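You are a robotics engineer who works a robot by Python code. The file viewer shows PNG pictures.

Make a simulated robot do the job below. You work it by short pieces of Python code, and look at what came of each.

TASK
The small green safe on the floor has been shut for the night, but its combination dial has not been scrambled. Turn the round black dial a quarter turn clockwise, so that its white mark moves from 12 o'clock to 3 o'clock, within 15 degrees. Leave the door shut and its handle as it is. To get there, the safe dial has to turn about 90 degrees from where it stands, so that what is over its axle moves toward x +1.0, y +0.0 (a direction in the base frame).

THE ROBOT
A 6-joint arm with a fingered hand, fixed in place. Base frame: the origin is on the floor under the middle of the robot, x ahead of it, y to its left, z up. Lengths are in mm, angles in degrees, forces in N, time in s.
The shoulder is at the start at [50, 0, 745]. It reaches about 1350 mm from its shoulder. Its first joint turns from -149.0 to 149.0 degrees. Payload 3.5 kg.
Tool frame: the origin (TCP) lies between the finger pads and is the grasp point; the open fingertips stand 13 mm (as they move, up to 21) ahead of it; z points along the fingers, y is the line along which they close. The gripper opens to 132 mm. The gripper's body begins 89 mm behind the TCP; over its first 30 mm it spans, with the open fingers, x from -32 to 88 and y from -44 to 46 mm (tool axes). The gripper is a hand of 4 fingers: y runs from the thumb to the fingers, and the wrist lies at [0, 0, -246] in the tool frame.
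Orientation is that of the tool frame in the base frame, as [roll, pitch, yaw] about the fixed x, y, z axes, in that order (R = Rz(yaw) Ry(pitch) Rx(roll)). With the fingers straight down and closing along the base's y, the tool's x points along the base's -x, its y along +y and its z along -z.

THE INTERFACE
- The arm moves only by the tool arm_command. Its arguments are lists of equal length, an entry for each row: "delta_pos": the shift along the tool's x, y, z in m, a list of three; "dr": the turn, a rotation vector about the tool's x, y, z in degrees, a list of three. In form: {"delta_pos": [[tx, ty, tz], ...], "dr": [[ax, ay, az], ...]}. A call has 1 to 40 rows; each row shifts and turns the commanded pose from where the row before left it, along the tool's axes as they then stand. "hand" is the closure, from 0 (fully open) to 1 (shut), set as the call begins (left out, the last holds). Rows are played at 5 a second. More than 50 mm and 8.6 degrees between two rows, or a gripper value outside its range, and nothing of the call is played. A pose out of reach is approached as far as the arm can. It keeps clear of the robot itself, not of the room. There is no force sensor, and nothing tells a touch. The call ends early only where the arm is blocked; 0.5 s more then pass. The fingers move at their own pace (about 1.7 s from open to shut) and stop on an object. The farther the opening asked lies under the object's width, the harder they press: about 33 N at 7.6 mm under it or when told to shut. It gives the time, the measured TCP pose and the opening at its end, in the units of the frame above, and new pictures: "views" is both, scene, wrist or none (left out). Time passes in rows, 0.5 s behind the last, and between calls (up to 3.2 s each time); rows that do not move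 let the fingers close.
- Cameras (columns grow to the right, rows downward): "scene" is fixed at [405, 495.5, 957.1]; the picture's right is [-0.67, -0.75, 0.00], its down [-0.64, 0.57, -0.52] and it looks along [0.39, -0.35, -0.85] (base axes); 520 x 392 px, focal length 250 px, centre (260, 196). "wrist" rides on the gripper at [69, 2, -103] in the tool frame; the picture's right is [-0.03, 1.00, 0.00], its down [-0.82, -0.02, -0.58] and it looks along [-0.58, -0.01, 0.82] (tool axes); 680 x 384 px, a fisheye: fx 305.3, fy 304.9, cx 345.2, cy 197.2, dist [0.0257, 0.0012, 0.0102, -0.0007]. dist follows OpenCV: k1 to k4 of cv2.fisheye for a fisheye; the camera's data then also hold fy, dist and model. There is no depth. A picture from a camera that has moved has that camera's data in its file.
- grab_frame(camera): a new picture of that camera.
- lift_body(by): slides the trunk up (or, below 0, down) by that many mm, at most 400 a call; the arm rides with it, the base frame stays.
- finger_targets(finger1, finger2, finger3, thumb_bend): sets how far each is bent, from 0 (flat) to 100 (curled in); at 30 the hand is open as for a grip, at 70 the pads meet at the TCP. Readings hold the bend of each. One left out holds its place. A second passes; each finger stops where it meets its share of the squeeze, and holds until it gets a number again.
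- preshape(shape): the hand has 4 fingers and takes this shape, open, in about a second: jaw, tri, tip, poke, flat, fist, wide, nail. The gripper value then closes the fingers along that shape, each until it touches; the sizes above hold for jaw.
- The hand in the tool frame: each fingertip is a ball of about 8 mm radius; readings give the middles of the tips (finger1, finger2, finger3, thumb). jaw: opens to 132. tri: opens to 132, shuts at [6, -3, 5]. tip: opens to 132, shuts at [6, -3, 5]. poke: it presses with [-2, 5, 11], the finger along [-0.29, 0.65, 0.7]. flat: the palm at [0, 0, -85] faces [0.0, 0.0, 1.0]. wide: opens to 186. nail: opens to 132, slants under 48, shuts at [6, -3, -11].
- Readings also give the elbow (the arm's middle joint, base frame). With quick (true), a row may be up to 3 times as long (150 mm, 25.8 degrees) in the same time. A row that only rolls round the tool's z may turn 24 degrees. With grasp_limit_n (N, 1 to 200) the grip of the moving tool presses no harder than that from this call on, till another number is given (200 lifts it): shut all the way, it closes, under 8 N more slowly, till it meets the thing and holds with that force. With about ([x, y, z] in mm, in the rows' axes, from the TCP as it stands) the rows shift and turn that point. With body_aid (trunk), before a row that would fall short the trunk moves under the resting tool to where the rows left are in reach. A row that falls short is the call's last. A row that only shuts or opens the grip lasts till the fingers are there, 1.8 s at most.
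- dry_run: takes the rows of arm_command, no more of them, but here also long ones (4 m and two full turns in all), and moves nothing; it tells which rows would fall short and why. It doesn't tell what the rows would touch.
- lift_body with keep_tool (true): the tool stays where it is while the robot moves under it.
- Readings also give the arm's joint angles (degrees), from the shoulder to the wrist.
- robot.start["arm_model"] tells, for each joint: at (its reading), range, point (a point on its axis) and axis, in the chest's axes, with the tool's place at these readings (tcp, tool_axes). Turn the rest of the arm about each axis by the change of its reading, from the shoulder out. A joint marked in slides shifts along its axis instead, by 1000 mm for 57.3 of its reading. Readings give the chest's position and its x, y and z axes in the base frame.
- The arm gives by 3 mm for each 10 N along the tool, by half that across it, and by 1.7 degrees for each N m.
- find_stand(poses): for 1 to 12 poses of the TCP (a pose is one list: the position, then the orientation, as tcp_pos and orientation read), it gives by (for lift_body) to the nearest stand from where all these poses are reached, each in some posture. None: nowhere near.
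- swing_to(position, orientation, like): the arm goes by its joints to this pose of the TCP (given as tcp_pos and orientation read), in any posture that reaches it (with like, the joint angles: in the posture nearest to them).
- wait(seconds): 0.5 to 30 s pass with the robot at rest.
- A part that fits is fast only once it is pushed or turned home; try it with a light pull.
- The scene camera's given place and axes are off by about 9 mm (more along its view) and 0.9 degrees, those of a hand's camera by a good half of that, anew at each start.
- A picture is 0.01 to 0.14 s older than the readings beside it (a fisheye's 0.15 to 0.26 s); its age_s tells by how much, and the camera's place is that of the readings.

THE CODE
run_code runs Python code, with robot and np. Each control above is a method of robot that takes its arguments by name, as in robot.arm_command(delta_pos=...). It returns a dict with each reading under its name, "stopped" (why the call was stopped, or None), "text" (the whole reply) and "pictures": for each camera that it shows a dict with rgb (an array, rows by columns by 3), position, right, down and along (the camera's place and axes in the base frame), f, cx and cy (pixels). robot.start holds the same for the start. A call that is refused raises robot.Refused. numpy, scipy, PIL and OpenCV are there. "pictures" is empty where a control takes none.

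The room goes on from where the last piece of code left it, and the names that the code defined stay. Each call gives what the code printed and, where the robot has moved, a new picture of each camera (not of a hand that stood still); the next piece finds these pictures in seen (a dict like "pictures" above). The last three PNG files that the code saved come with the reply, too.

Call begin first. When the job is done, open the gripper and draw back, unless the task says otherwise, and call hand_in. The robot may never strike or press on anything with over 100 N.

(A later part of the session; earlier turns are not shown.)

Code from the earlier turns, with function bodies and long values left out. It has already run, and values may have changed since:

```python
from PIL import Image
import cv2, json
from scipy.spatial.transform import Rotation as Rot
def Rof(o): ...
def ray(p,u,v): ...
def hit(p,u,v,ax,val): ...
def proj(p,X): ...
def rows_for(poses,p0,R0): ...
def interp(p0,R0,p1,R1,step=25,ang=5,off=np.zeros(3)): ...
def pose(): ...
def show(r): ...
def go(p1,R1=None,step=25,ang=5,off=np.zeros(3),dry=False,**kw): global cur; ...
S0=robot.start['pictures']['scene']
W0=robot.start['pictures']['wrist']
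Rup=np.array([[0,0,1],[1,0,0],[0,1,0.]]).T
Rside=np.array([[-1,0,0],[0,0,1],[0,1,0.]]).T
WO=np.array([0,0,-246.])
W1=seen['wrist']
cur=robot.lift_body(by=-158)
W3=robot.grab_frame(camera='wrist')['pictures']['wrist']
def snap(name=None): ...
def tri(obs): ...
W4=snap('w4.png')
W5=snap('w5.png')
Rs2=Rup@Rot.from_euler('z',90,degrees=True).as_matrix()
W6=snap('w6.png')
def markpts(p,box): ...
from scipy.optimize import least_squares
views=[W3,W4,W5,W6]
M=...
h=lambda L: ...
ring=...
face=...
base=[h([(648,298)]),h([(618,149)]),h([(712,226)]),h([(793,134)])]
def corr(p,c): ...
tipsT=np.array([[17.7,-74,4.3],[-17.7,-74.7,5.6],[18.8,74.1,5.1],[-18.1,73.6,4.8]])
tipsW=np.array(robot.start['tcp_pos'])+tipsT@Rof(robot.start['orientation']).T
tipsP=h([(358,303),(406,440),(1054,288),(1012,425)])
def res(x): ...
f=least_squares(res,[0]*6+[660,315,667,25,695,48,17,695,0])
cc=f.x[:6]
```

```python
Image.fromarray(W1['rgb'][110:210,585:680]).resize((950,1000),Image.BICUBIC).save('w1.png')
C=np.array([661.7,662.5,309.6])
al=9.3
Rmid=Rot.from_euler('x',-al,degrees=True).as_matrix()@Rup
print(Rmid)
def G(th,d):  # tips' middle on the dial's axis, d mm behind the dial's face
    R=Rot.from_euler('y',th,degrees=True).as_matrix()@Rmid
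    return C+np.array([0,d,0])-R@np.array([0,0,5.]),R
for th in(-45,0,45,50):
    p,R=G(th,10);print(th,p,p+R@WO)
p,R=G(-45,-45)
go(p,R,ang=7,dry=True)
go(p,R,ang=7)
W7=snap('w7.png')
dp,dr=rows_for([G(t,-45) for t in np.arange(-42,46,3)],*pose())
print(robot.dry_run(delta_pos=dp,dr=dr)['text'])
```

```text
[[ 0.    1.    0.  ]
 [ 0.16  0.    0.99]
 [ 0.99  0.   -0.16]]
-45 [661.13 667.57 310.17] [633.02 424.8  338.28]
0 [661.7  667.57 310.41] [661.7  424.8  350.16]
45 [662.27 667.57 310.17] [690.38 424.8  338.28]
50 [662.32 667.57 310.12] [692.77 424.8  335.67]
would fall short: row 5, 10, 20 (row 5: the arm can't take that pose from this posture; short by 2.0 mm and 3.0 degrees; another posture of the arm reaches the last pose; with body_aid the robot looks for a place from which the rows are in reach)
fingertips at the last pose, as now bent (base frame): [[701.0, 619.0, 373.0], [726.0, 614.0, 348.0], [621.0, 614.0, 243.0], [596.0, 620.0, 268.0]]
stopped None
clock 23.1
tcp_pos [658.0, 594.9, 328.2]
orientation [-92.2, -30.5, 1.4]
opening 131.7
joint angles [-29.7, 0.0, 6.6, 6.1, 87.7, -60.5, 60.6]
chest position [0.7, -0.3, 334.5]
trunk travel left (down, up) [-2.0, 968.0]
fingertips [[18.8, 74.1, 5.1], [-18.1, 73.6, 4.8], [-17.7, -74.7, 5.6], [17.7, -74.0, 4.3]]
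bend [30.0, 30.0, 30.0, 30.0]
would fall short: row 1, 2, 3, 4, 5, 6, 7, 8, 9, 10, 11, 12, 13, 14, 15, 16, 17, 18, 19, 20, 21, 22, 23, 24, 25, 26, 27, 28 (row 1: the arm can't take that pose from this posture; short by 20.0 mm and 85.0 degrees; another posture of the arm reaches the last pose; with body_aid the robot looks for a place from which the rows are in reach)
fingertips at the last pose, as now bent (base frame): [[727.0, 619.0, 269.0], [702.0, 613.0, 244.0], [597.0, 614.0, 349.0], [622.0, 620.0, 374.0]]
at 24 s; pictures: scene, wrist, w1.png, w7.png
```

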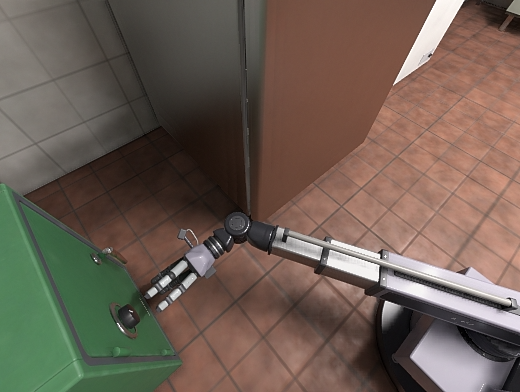

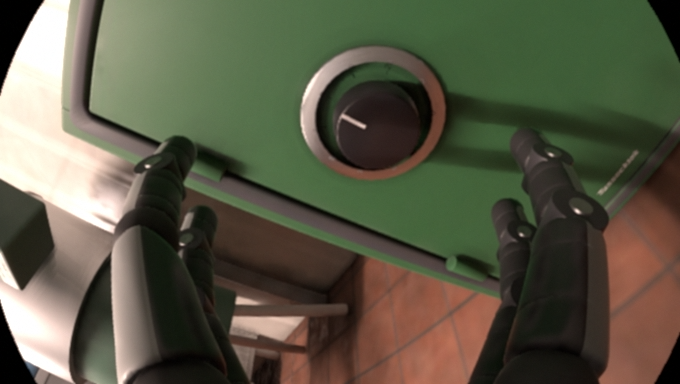

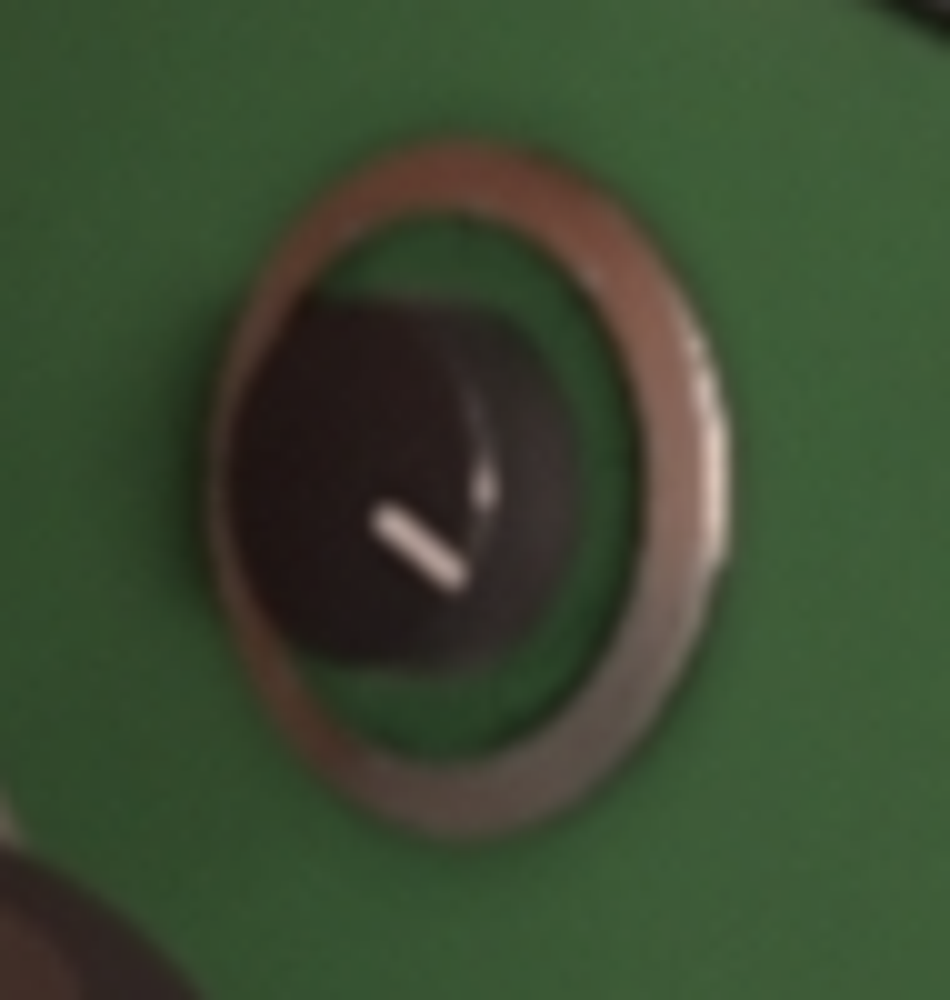

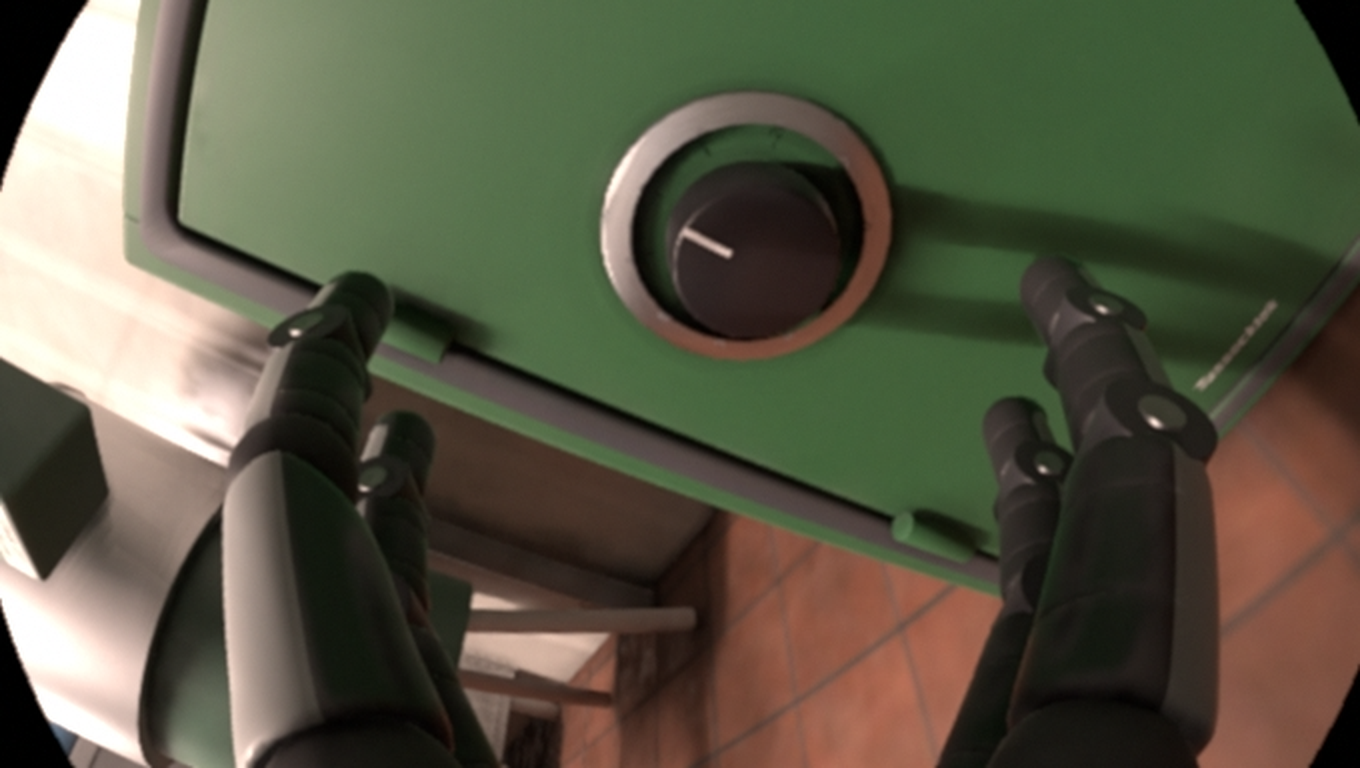

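```python
print(cur['text'])
p0,R0=pose();print('wrist',p0+R0@WO)
H=336.8
def GG(th,T):  # tips' middle at T, wrist at height H, hand rolled by th about +y
    a=np.degrees(np.arcsin((H-T[2])/251/np.cos(np.radians(th))))
    R=Rot.from_euler('y',th,degrees=True).as_matrix()@Rot.from_euler('x',-a,degrees=True).as_matrix()@Rup
    return T-R@np.array([0,0,5.]),R
def G(th,d): return GG(th,C+np.array([0,d,0]))
def play(poses,dry=False,**kw):
    global cur
    dp,dr=rows_for(poses,*pose())
    t=robot.dry_run(delta_pos=dp,dr=dr)['text']
    if dry or not t.startswith('every'): print(t);return
    cur=robot.arm_command(delta_pos=dp,dr=dr,**kw);show(cur)
T0=p0+R0@np.array([0,0,5.]);T1=C+np.array([0,-45,0])
poses=[GG(60-105*s,T0+(T1-T0)*s) for s in np.linspace(0,1,19)[1:]]
print(np.array([p+R@WO for p,R in poses]))
play(poses)
W8=snap('w8.png')
```

```text
clock: 23.1
tcp_pos: [658.0, 594.9, 328.2]
orientation: [-92.2, -30.5, 1.4]
opening: 131.7
shape: jaw
bend: [30.0, 30.0, 30.0, 30.0]
fingertips: [[18.8, 74.1, 5.1], [-18.1, 73.6, 4.8], [-17.7, -74.7, 5.6], [17.7, -74.0, 4.3]]
joint angles: [-29.7, 0.0, 6.6, 6.1, 87.7, -60.5, 60.6]
elbow: [572.8, 301.2, 334.9]
out of reach, approached as far as the arm can: row 5 (row 5: the arm can't take that pose from this posture; short by 2.0 mm and 3.0 degrees)
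joints allow a turn about the tool's z of: [110.0, -230.0]
trunk travel left (down, up): [-2.0, 968.0]
chest position: [0.7, -0.3, 334.5]
chest axes: [[1.0, 0.0, 0.0], [0.0, 1.0, 0.0], [0.0, 0.0, 1.0]]
wrist [659.21 349.04 336.34]
[[671.74 350.43 336.8 ]
 [670.54 351.38 336.8 ]
 [669.44 352.35 336.8 ]
 [668.38 353.32 336.8 ]
 [667.3  354.31 336.8 ]
 [666.17 355.3  336.8 ]
 [664.96 356.31 336.8 ]
 [663.65 357.33 336.8 ]
 [662.21 358.35 336.8 ]
 [660.6  359.4  336.8 ]
 [658.79 360.46 336.8 ]
 [656.75 361.54 336.8 ]
 [654.4  362.66 336.8 ]
 [651.69 363.82 336.8 ]
 [648.52 365.04 336.8 ]
 [644.74 366.36 336.8 ]
 [640.17 367.8  336.8 ]
 [634.5  369.47 336.8 ]]
stopped None
clock 27.6
tcp_pos [663.5, 611.1, 309.8]
orientation [99.3, -44.5, 167.2]
opening 131.7
joint angles [-32.1, 0.0, 6.3, 5.8, 81.6, -51.9, -39.9]
chest position [0.8, -1.0, 336.9]
trunk travel left (down, up) [-2.0, 968.0]
fingertips [[18.8, 74.1, 5.1], [-18.1, 73.6, 4.8], [-17.7, -74.7, 5.6], [17.7, -74.0, 4.3]]
bend [30.0, 30.0, 30.0, 30.0]
at 28 s; pictures: scene, wrist, w8.png
```

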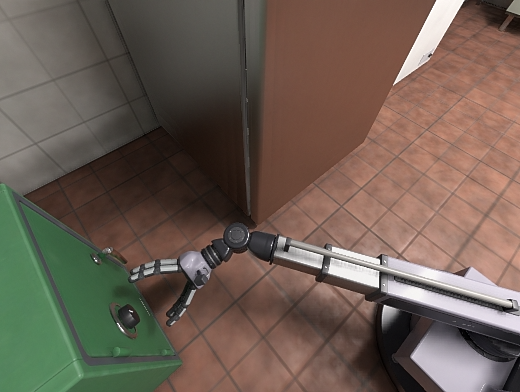

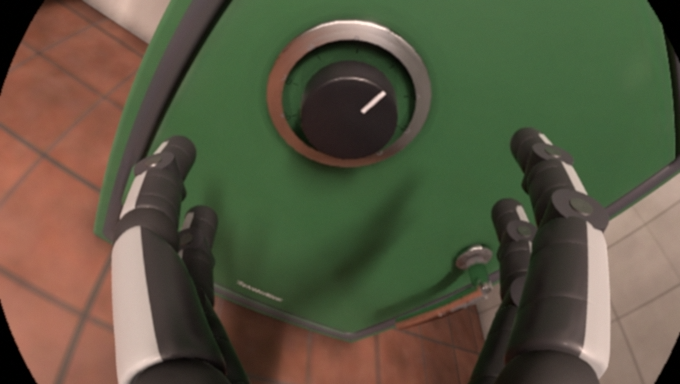

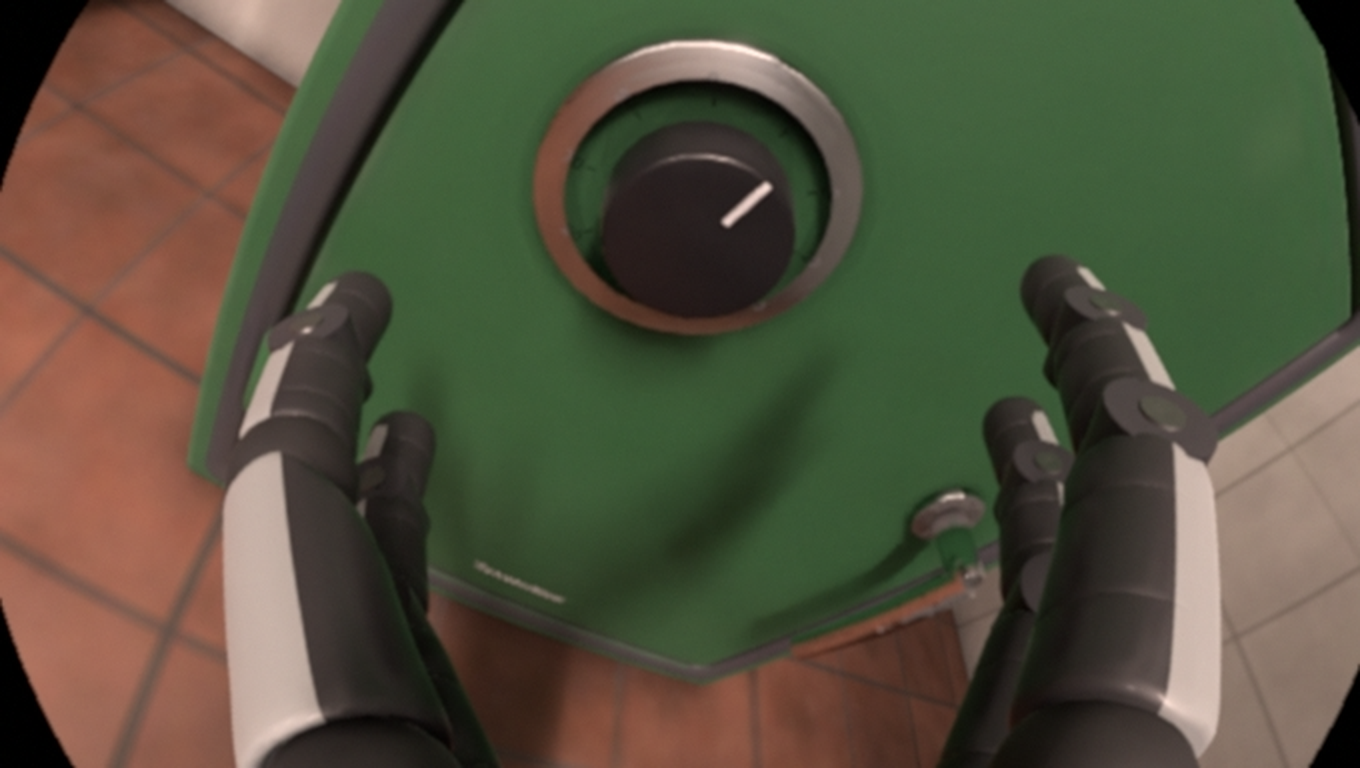

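```python
Z=[[0,0,0]]
cur=robot.arm_command(delta_pos=Z*6,dr=Z*6,hand=0.7);show(cur);ft9=np.array(cur['fingertips']);P9=pose()
W9=snap('w9.png')
cur=robot.arm_command(delta_pos=Z*5,dr=Z*5,hand=0.48);show(cur)
views+= [W7,W8,W1]
M+=[markpts(W7,(339,110,372,132)),markpts(W8,(356,87,390,117)),markpts(W1,(618,157,635,172))]
k=lambda L:np.array(L,float)/10-.45+[585,110]
ring+=[h([(600,228),(748,91),(892,220),(748,360)]),h([(534,190),(698,40),(862,190),(698,335)]),k([(455,138),(730,480),(465,838),(210,480)])]
face+=[h([(672,258),(757,338),(842,255)]),h([(602,237),(698,318),(795,237),(698,156)]),k([(487,485)])]
base+=[h([(752,162)]),h([(698,121)]),k([(580,480)])]
f=least_squares(res,f.x);print(f.x,np.sqrt(np.mean(f.fun**2)));print(np.sqrt(np.diag(np.linalg.inv(f.jac.T@f.jac))));print(f.fun)
cc=f.x[:6]
im=cv2.resize(W9['rgb'],None,fx=2,fy=2,interpolation=cv2.INTER_CUBIC)
for t in ft9:
    X=P9[0]+P9[1]@t;q=corr(W9,cc);u=proj(q,X)[0]*2+.5
    cv2.circle(im,tuple(int(round(a)) for a in u),int(2*305*8/np.linalg.norm(X-q['position'])),(0,255,255),1)
Image.fromarray(im).save('w9.png')
```

```text
stopped None
clock 31.1
tcp_pos [662.4, 610.9, 310.1]
orientation [99.1, -44.3, 167.3]
opening 39.7
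joint angles [-32.2, 0.0, 6.3, 5.8, 81.7, -51.8, -40.2]
chest position [0.8, -1.0, 336.9]
trunk travel left (down, up) [-2.0, 968.0]
fingertips [[17.2, 27.0, 5.4], [-18.2, 26.7, 4.8], [-18.2, -27.1, 4.3], [17.9, -28.4, 4.7]]
bend [58.0, 58.0, 58.0, 58.0]
stopped None
clock 33.2
tcp_pos [662.4, 610.9, 310.1]
orientation [99.1, -44.3, 167.3]
opening 67.5
joint angles [-32.2, 0.0, 6.3, 5.8, 81.7, -51.8, -40.2]
chest position [0.8, -1.0, 336.9]
trunk travel left (down, up) [-2.0, 968.0]
fingertips [[18.4, 41.8, 4.9], [-18.2, 42.8, 5.1], [-17.6, -41.9, 5.2], [17.9, -42.5, 5.3]]
bend [50.0, 50.0, 50.0, 49.0]
[ -2.74   2.45   4.12   0.87  -0.32   0.15 661.82 308.82 666.82  25.78
 690.79  50.01  17.64 690.9    0.03] 1.1624579545275624
[0.46 0.62 0.63 0.16 0.11 0.1  0.15 0.22 0.99 0.22 1.17 0.31 0.27 1.28
 0.25]
[-0.91  0.82  1.37  2.18 -0.8   0.39  0.69 -1.25  1.23 -1.35 -1.06  1.15
  0.55 -1.01 -1.13 -0.71 -0.12 -0.59  0.31  0.34 -1.36 -2.02 -1.87  1.59
  0.92  2.25  0.65 -2.34 -0.17 -1.92 -0.34  1.9  -0.17  0.76 -0.85 -2.06
 -0.61  2.65 -1.45  1.34  0.58 -0.41 -0.79  0.84  1.43 -1.83  1.62 -0.65
 -0.19 -0.69  0.18  1.64 -1.7  -0.66 -0.9   2.01  1.64 -0.57 -0.68 -0.69
 -0.07 -0.16 -0.58  0.05 -1.59  0.23 -0.71  1.28  0.45 -0.04  0.52  2.05
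 -0.21  0.87  1.36 -1.09 -0.63  1.43 -1.34 -0.26  0.73 -0.09  0.7   0.7 ]
at 33 s; pictures: scene, wrist, w9.png
```

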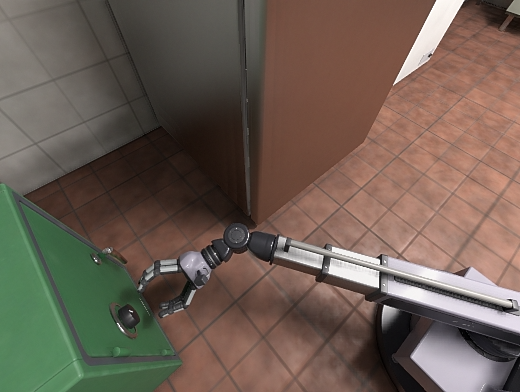

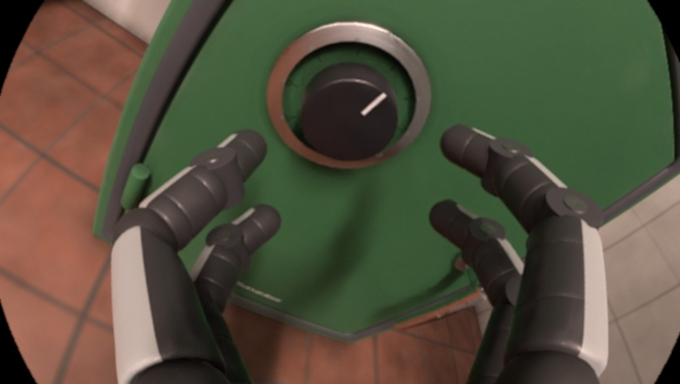

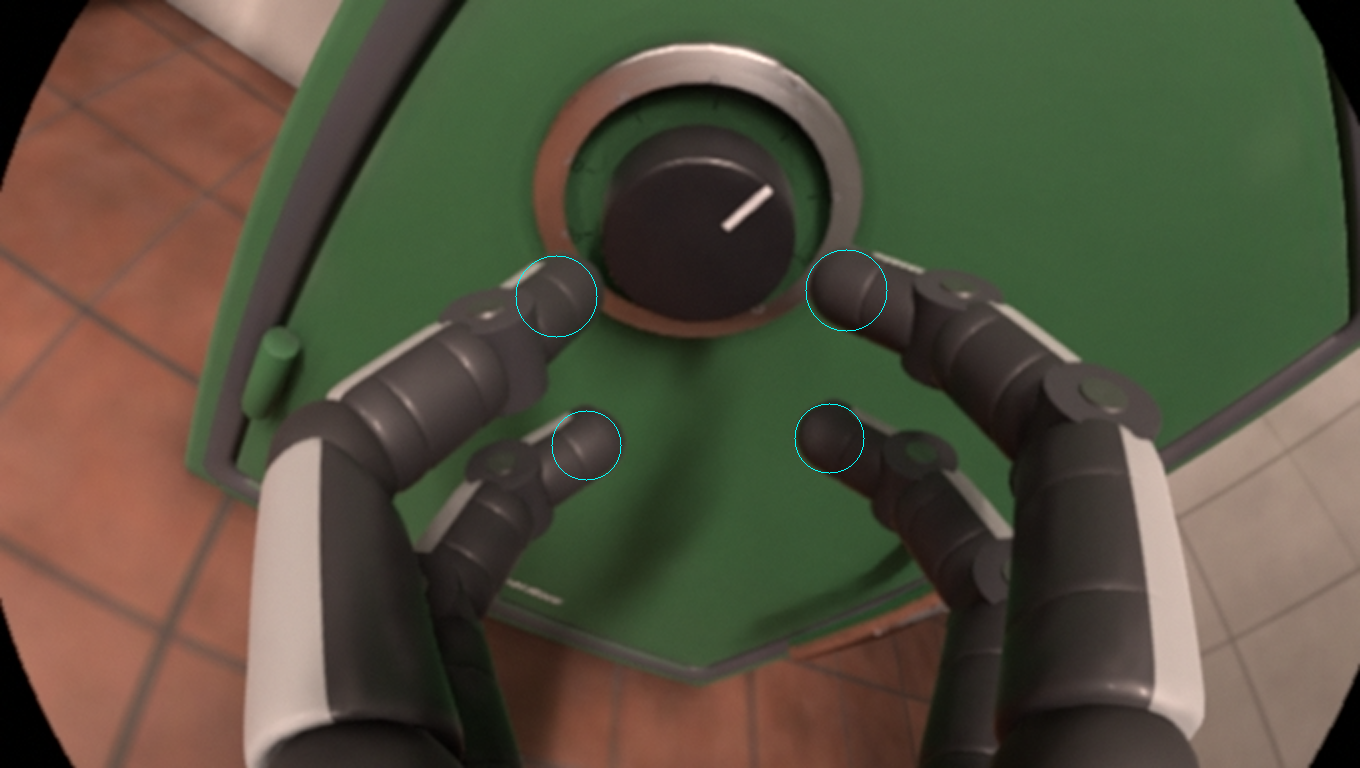

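```python
C=f.x[[6,8,7]].copy();print(C)
inn=[(W8,h([(566,190),(698,81),(832,190)])),(W4,h([(503,215),(620,113),(733,215)])),(W7,h([(633,228),(752,124),(863,222)])),(W6,h([(673,208),(788,98),(902,200)])),(W1,k([(440,212),(640,480),(445,762)]))]
def r2(x):
    return [np.hypot(*(hit(corr(p,cc),u,v,1,x[0])-C)[[0,2]])-x[1] for p,L in inn for u,v in L]
g=least_squares(r2,[688,39]);print('ring inner',g.x,g.fun)
play([G(-45,d) for d in np.linspace(-45,-8,6)])
def overlay(p,name):
    q=corr(p,cc);im=cv2.resize(p['rgb'],None,fx=2,fy=2,interpolation=cv2.INTER_CUBIC)
    for r,y in((25.8,C[1]),(50,690.8)):
        t=np.linspace(0,2*np.pi,40)
        for u in proj(q,np.stack([C[0]+r*np.cos(t),y+0*t,C[2]+r*np.sin(t)],1))*2+.5: cv2.circle(im,(int(round(u[0])),int(round(u[1]))),1,(0,255,255),-1)
    Image.fromarray(im).save(name)
def tips():
    p,R=pose();T=p+np.array(cur['fingertips'])@R.T-C;print('tips rel',T,'radii',np.hypot(T[:,0],T[:,2]))
W10=snap();overlay(W10,'w10.png');tips()
```

```text
[661.82 666.82 308.82]
ring inner [686.94  39.39] [-0.21  0.01  0.61 -0.44  0.62  0.58 -1.03  0.82  0.29  0.62  0.07 -0.94
  0.11 -0.69 -0.41]
stopped None
clock 34.8
tcp_pos [660.4, 654.4, 309.4]
orientation [99.3, -44.3, 167.1]
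opening 67.5
joint angles [-35.2, 0.0, 7.0, 6.5, 81.2, -48.9, -39.5]
chest position [0.8, -1.0, 336.6]
trunk travel left (down, up) [-2.0, 968.0]
fingertips [[18.4, 41.8, 4.9], [-18.2, 42.8, 5.1], [-17.6, -41.9, 5.2], [17.9, -42.5, 5.3]]
bend [50.0, 50.0, 50.0, 49.0]
tips rel [[ 15.87  -4.49  42.38]
 [ 42.14 -10.14  17.5 ]
 [-18.23 -10.25 -41.91]
 [-43.41  -4.49 -17.55]] radii [45.26 45.63 45.71 46.82]
at 35 s; pictures: scene, wrist, w10.png
```

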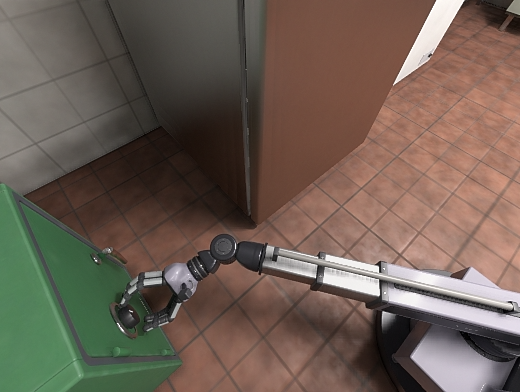

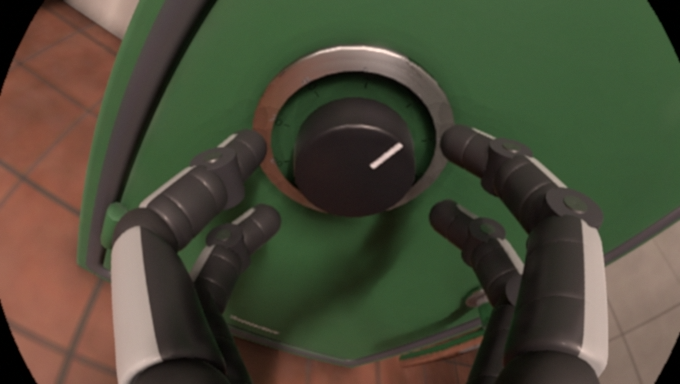

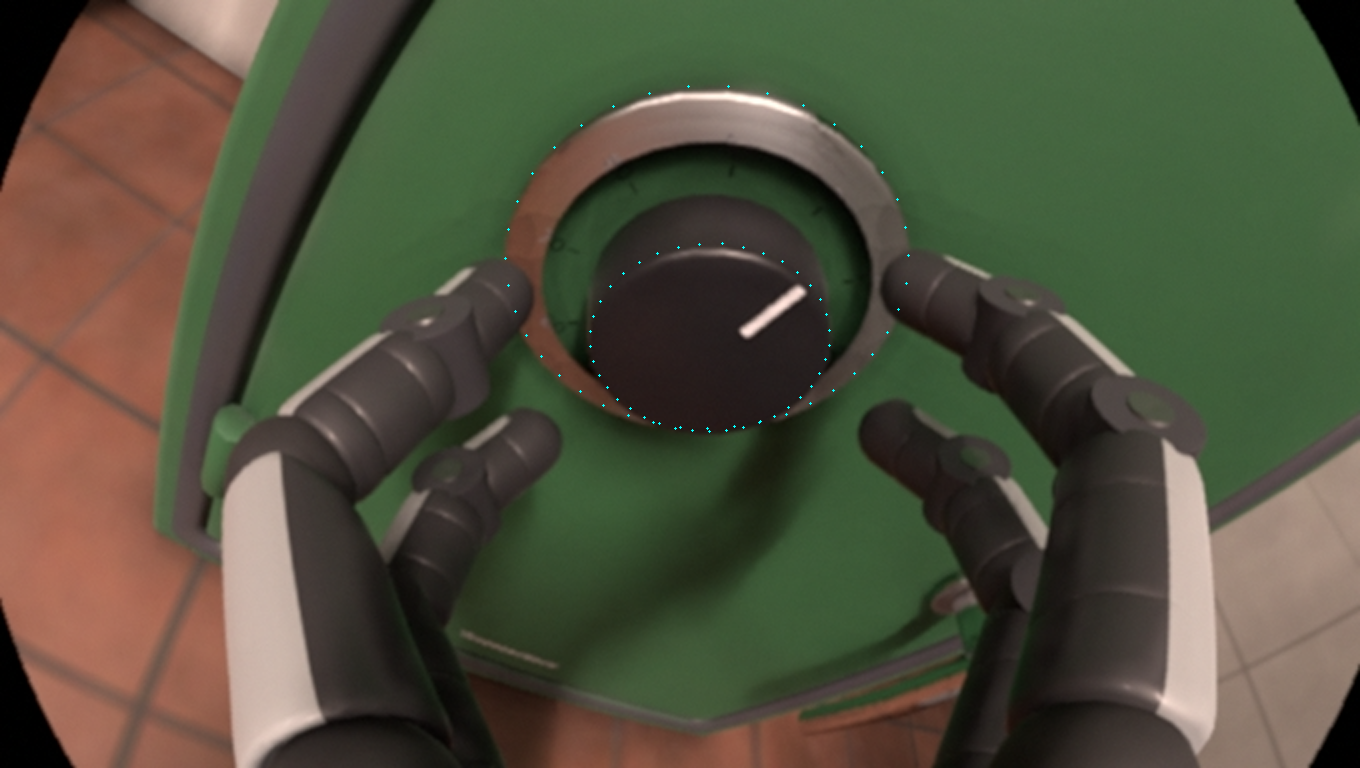

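```python
play([G(-45,d) for d in (-4,0,3,6,8)]);tips()
cur=robot.arm_command(delta_pos=Z*6,dr=Z*6,hand=1.0,grasp_limit_n=20);show(cur);tips()
W11=snap();overlay(W11,'w11.png')
def angle(p,box):
    q=corr(p,cc);m=markpts(p,box);a,b=[hit(q,*m[i],1,C[1]-.5)-C for i in(1,2)]
    if np.linalg.norm(a)>np.linalg.norm(b):a,b=b,a
    d=b-a;c=(a+b)/2
    return np.degrees(np.arctan2(d[0],d[2])),np.degrees(np.arctan2(c[0],c[2]))
print(angle(W10,(366,138,408,172)))
play([G(t,8) for t in np.arange(-42,46,3)],dry=True)
```

```text
stopped None
clock 36.7
tcp_pos [661.5, 670.2, 308.7]
orientation [99.1, -44.3, 167.3]
opening 67.5
joint angles [-36.2, 0.0, 7.2, 6.7, 81.2, -47.9, -39.4]
chest position [0.8, -1.0, 336.6]
trunk travel left (down, up) [-2.0, 968.0]
fingertips [[18.4, 41.8, 4.9], [-18.2, 42.8, 5.1], [-17.6, -41.9, 5.2], [17.9, -42.5, 5.3]]
bend [50.0, 50.0, 50.0, 49.0]
tips rel [[ 16.94  11.22  41.71]
 [ 43.23   5.67  16.83]
 [-17.11   5.63 -42.62]
 [-42.31  11.31 -18.26]] radii [45.02 46.39 45.92 46.08]
stopped None
clock 39.6
tcp_pos [661.6, 670.5, 308.6]
orientation [99.1, -44.3, 167.4]
opening 37.6
joint angles [-36.1, 0.0, 7.2, 6.8, 81.3, -48.0, -39.4]
chest position [0.8, -1.0, 336.6]
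trunk travel left (down, up) [-2.0, 968.0]
fingertips [[17.8, 25.4, 3.2], [-17.5, 25.3, 3.9], [-17.9, -26.2, 4.0], [19.4, -25.4, 5.3]]
bend [60.0, 60.0, 59.0, 59.0]
tips rel [[  5.66   9.72  29.79]
 [ 30.32   4.9    4.99]
 [ -5.82   4.73 -31.69]
 [-31.17  11.84  -5.23]] radii [30.33 30.73 32.23 31.61]
(np.float64(0.9902798107089601), np.float64(7.39388870539112))
every row is in reach
fingertips at the last pose, as now bent (base frame): [[692.0, 676.0, 304.0], [666.0, 671.0, 279.0], [630.0, 671.0, 315.0], [657.0, 677.0, 340.0]]
at 40 s; pictures: scene, wrist, w11.png
```

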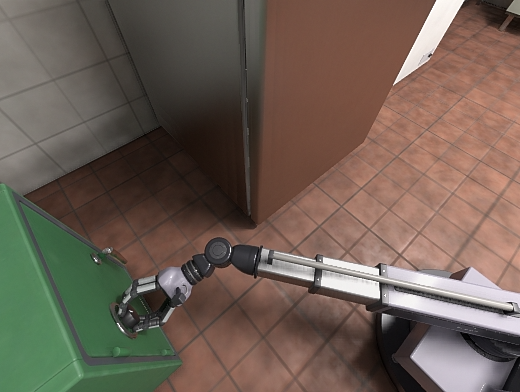

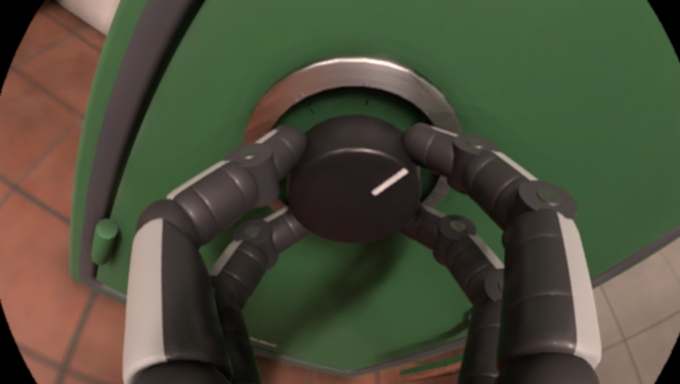

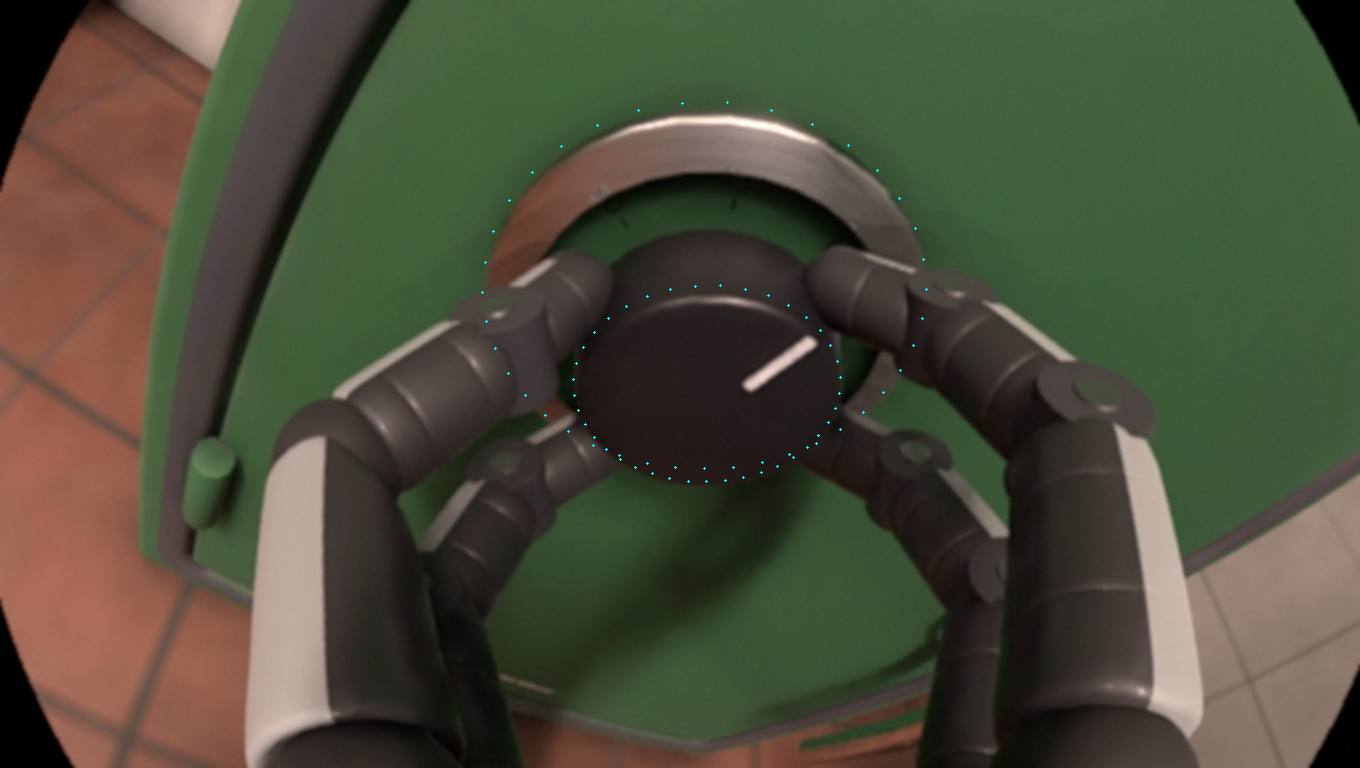

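```python
print(angle(W11,(368,164,412,200)))
play([G(t,8) for t in np.arange(-42,1,3)]);tips()
W12=snap();overlay(W12,'w12.png')
print(angle(W12,(362,160,414,205)))
```

```text
(np.float64(1.5199767156670854), np.float64(11.917690420933274))
stopped None
clock 43.5
tcp_pos [662.8, 669.7, 309.6]
orientation [179.1, -83.5, 90.6]
opening 37.0
joint angles [-34.9, 0.0, 7.8, 7.3, 82.0, -55.1, 4.5]
chest position [0.8, -1.0, 336.6]
trunk travel left (down, up) [-2.0, 968.0]
fingertips [[17.7, 24.5, 5.3], [-17.5, 25.3, 3.9], [-17.9, -26.2, 4.0], [19.4, -25.4, 5.3]]
bend [60.0, 60.0, 60.0, 59.0]
tips rel [[ 25.49  10.02  17.8 ]
 [ 26.32   4.64 -17.01]
 [-25.18   4.96 -17.51]
 [-24.42  10.47  19.41]] radii [31.09 31.34 30.67 31.19]
(np.float64(45.768102405397215), np.float64(56.67863244490861))
at 44 s; pictures: scene, wrist, w12.png
```

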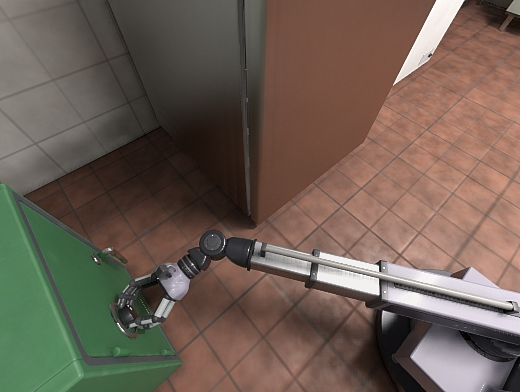

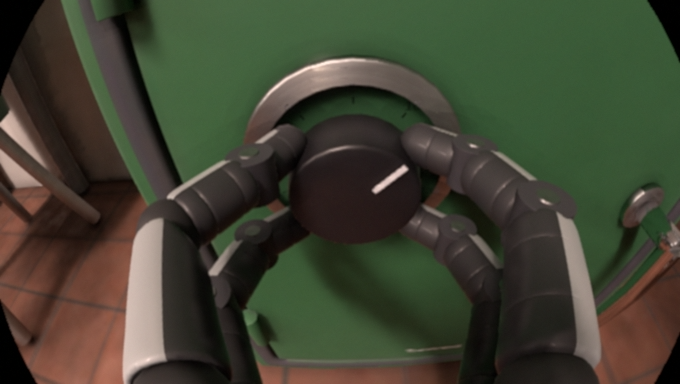

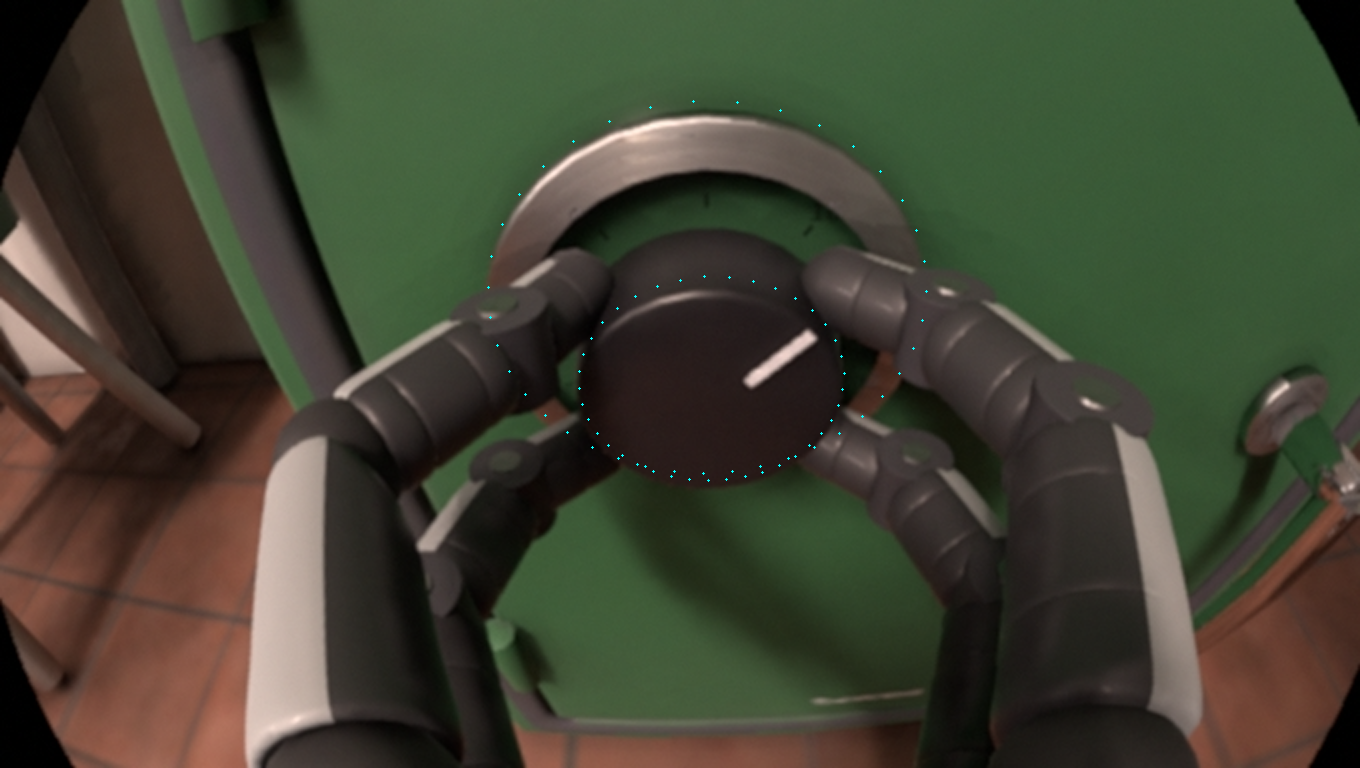

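```python
play([G(t,8) for t in np.arange(3,46,3)]);tips()
W13=snap();overlay(W13,'w13.png')
print(angle(W13,(362,160,414,205)))
```

```text
stopped None
clock 47.5
tcp_pos [663.2, 669.6, 310.1]
orientation [-98.8, -44.4, 12.6]
opening 36.2
joint angles [-33.7, 0.0, 8.5, 8.0, 82.9, -62.7, 48.4]
chest position [0.9, -0.9, 336.6]
trunk travel left (down, up) [-2.0, 968.0]
fingertips [[18.7, 26.8, 5.3], [-17.8, 26.0, 4.5], [-18.1, -25.2, 4.6], [19.0, -24.2, 5.0]]
bend [59.0, 59.0, 60.0, 59.0]
tips rel [[ 32.81  10.97  -5.14]
 [  6.88   4.49 -30.03]
 [-29.6    4.46   5.9 ]
 [ -3.07  10.64  31.11]] radii [33.21 30.81 30.18 31.26]
(np.float64(91.663348751196), np.float64(98.77421481383759))
at 48 s; pictures: scene, wrist, w13.png
```

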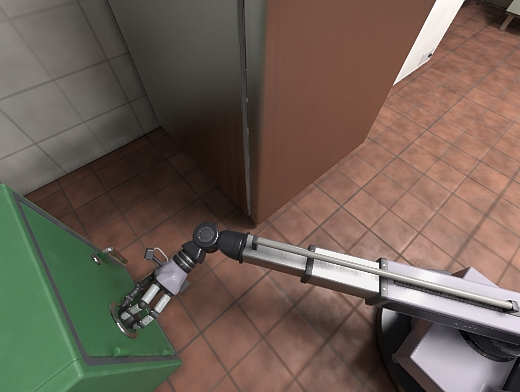

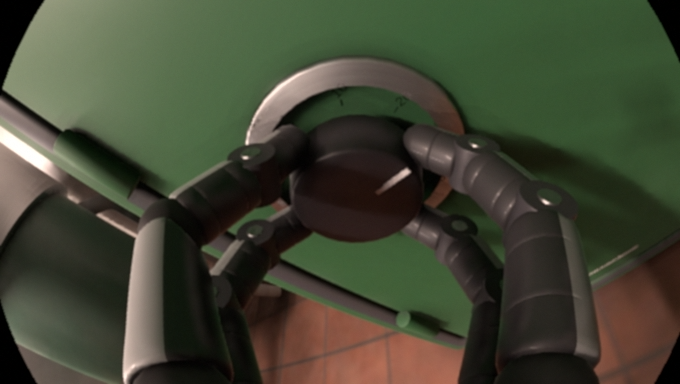

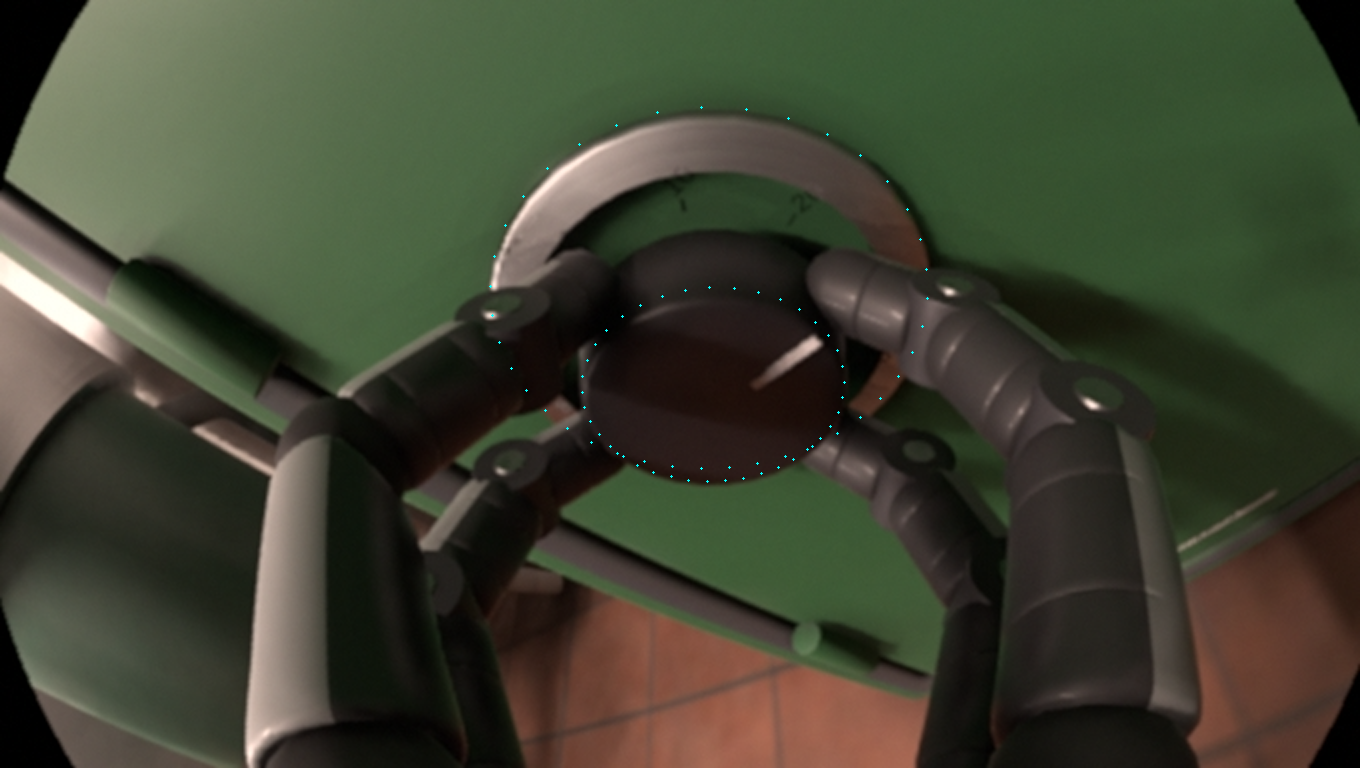

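```python
cur=robot.arm_command(delta_pos=Z*5,dr=Z*5,hand=0.48);show(cur);tips()
assert cur['opening']>58
play([G(45,d) for d in (4,-2,-10,-25,-45,-65,-80)])
play([G(t,-80) for t in np.arange(40,-1,-5)],hand=0.0)
robot.wait(seconds=2)
W14=snap();overlay(W14,'w14.png')
u=proj(corr(W14,cc),C+[17.6,0,0])[0].astype(int);print(angle(W14,(u[0]-20,u[1]-12,u[0]+17,u[1]+12)))
S1=robot.grab_frame(camera='scene')['pictures']['scene']
Image.fromarray(np.hstack([S0['rgb'][220:380,60:200],S1['rgb'][220:380,60:200]])).resize((1400,800),Image.LANCZOS).save('cmp.png')
```

```text
stopped None
clock 50.3
tcp_pos [660.8, 670.2, 310.0]
orientation [-98.8, -44.6, 12.8]
opening 67.8
joint angles [-33.7, 0.0, 8.5, 8.0, 83.0, -63.1, 48.3]
chest position [0.8, -1.0, 336.6]
trunk travel left (down, up) [-2.0, 968.0]
fingertips [[17.6, 43.6, 5.2], [-18.5, 42.1, 5.0], [-18.4, -42.1, 4.9], [18.9, -42.4, 5.2]]
bend [49.0, 49.0, 50.0, 49.0]
tips rel [[ 41.59  11.49 -17.71]
 [ 15.48   5.59 -41.98]
 [-44.27   5.12  17.35]
 [-18.62  11.3   43.71]] radii [45.2  44.74 47.55 47.51]
stopped None
clock 52.2
tcp_pos [661.1, 582.4, 310.2]
orientation [-98.8, -44.0, 12.4]
opening 67.8
joint angles [-28.0, 0.0, 7.1, 6.7, 83.2, -68.3, 48.1]
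chest position [0.8, -1.0, 336.6]
trunk travel left (down, up) [-2.0, 968.0]
fingertips [[17.6, 43.6, 5.2], [-18.5, 42.1, 5.0], [-18.4, -42.1, 4.9], [18.9, -42.4, 5.2]]
bend [49.0, 49.0, 50.0, 49.0]
stopped None
clock 54.4
tcp_pos [662.9, 581.1, 309.3]
orientation [178.7, -83.6, 91.5]
opening 130.6
joint angles [-28.7, 0.0, 6.5, 6.1, 82.7, -61.8, 3.3]
chest position [0.8, -1.0, 336.6]
trunk travel left (down, up) [-2.0, 968.0]
fingertips [[18.0, 73.7, 4.9], [-18.5, 73.7, 5.2], [-18.5, -74.0, 6.0], [17.7, -74.4, 5.3]]
bend [30.0, 29.0, 30.0, 31.0]
(np.float64(90.225918239393), np.float64(92.02153779845946))
at 57 s; pictures: scene, wrist, w14.png, cmp.png
```

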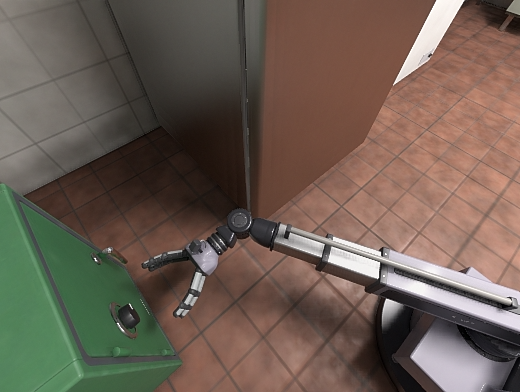

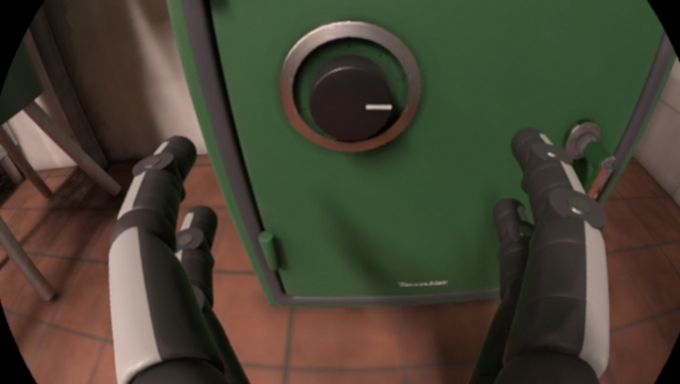

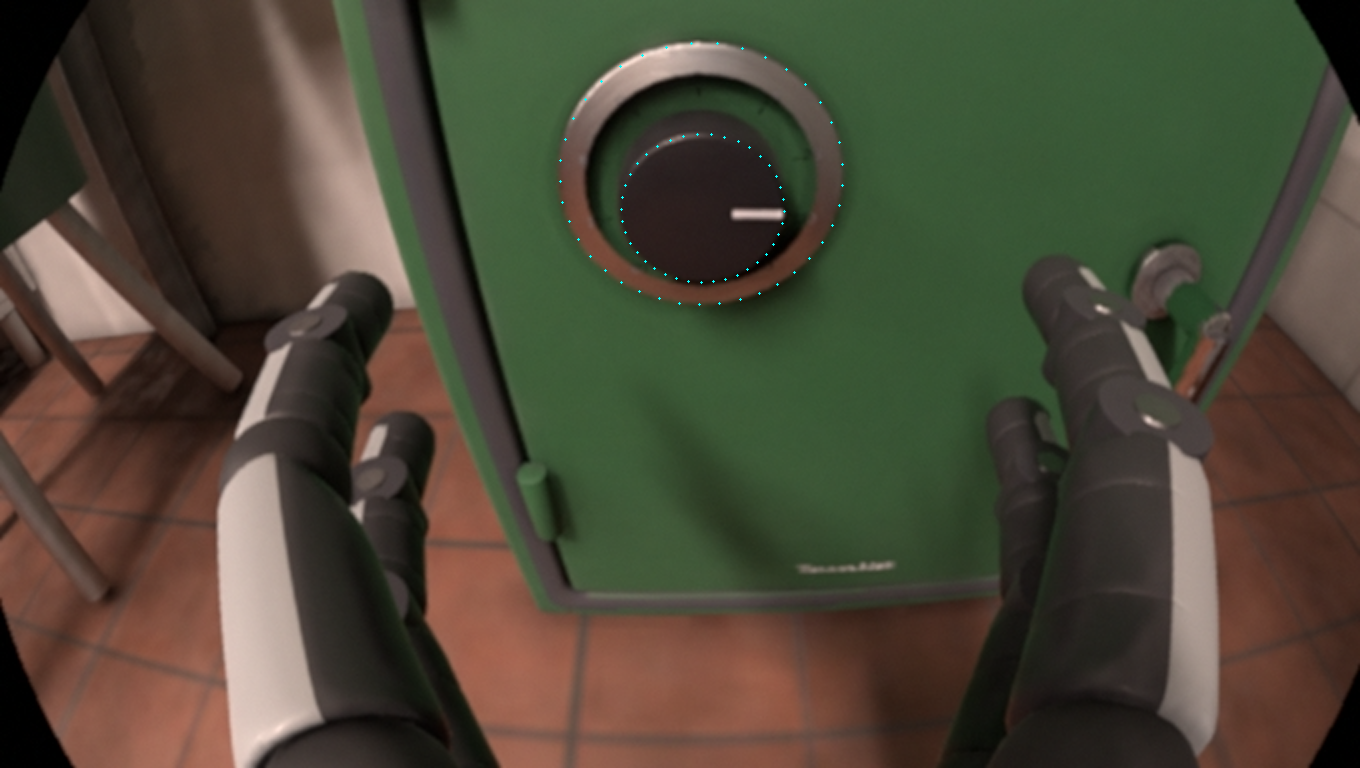

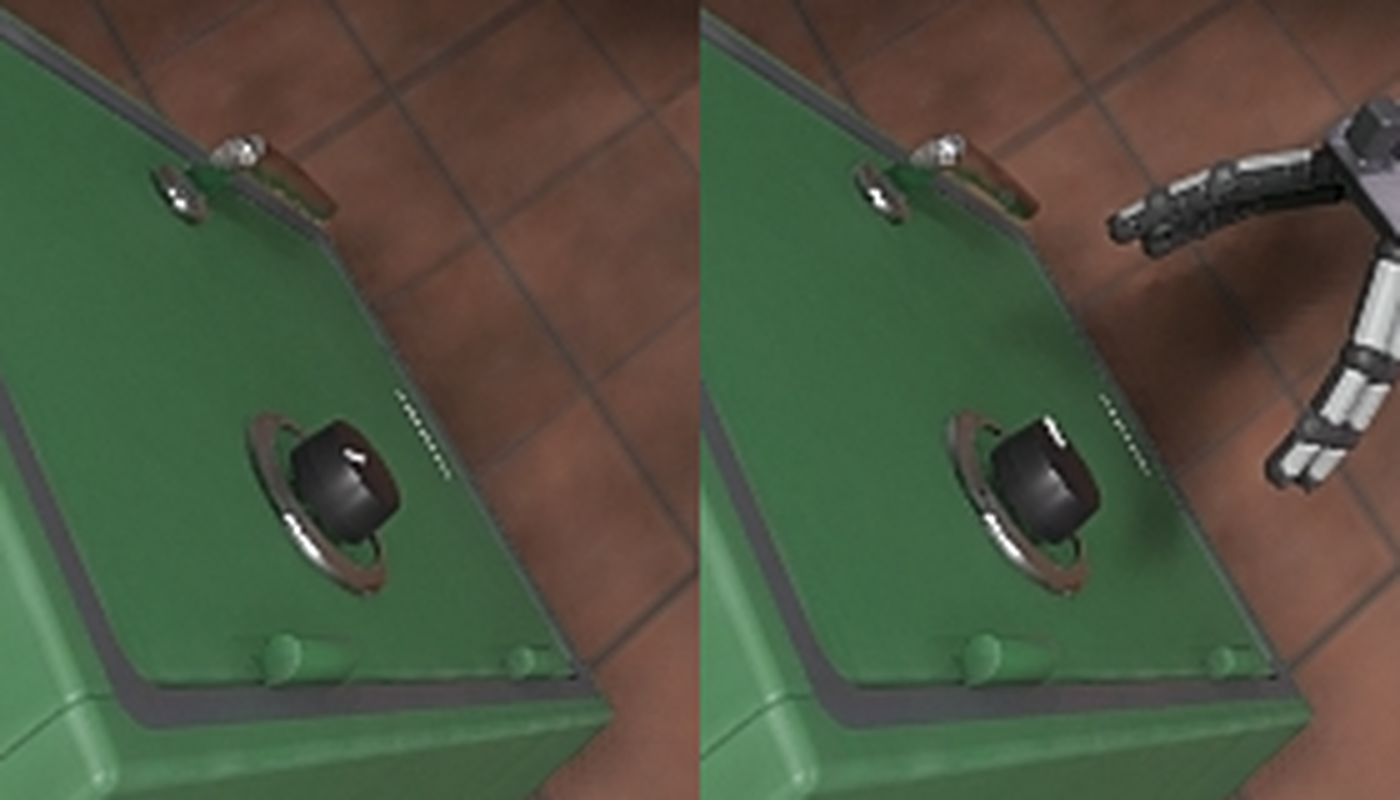

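```python
T0=C+[0,-80,0];T1=np.array([600,525,320.])
play([GG(0,T0+(T1-T0)*s) for s in np.linspace(0,1,6)[1:]])
W15=snap('w15.png')
u=proj(corr(W15,cc),C+[17.6,0,0])[0].astype(int);print(angle(W15,(u[0]-14,u[1]-9,u[0]+12,u[1]+9)))
```

```text
stopped None
clock 58.2
tcp_pos [607.9, 524.1, 319.1]
orientation [-177.0, -85.6, 86.7]
opening 130.6
joint angles [-26.7, 0.0, 4.3, 3.9, 85.1, -63.1, 2.5]
chest position [0.8, -1.0, 336.6]
trunk travel left (down, up) [-2.0, 968.0]
fingertips [[18.0, 73.7, 4.9], [-18.5, 73.7, 5.2], [-18.5, -74.0, 6.0], [17.7, -74.4, 5.3]]
bend [30.0, 29.0, 30.0, 31.0]
(np.float64(90.39526501585955), np.float64(95.38345832424272))
at 59 s; pictures: scene, wrist, w15.png
```

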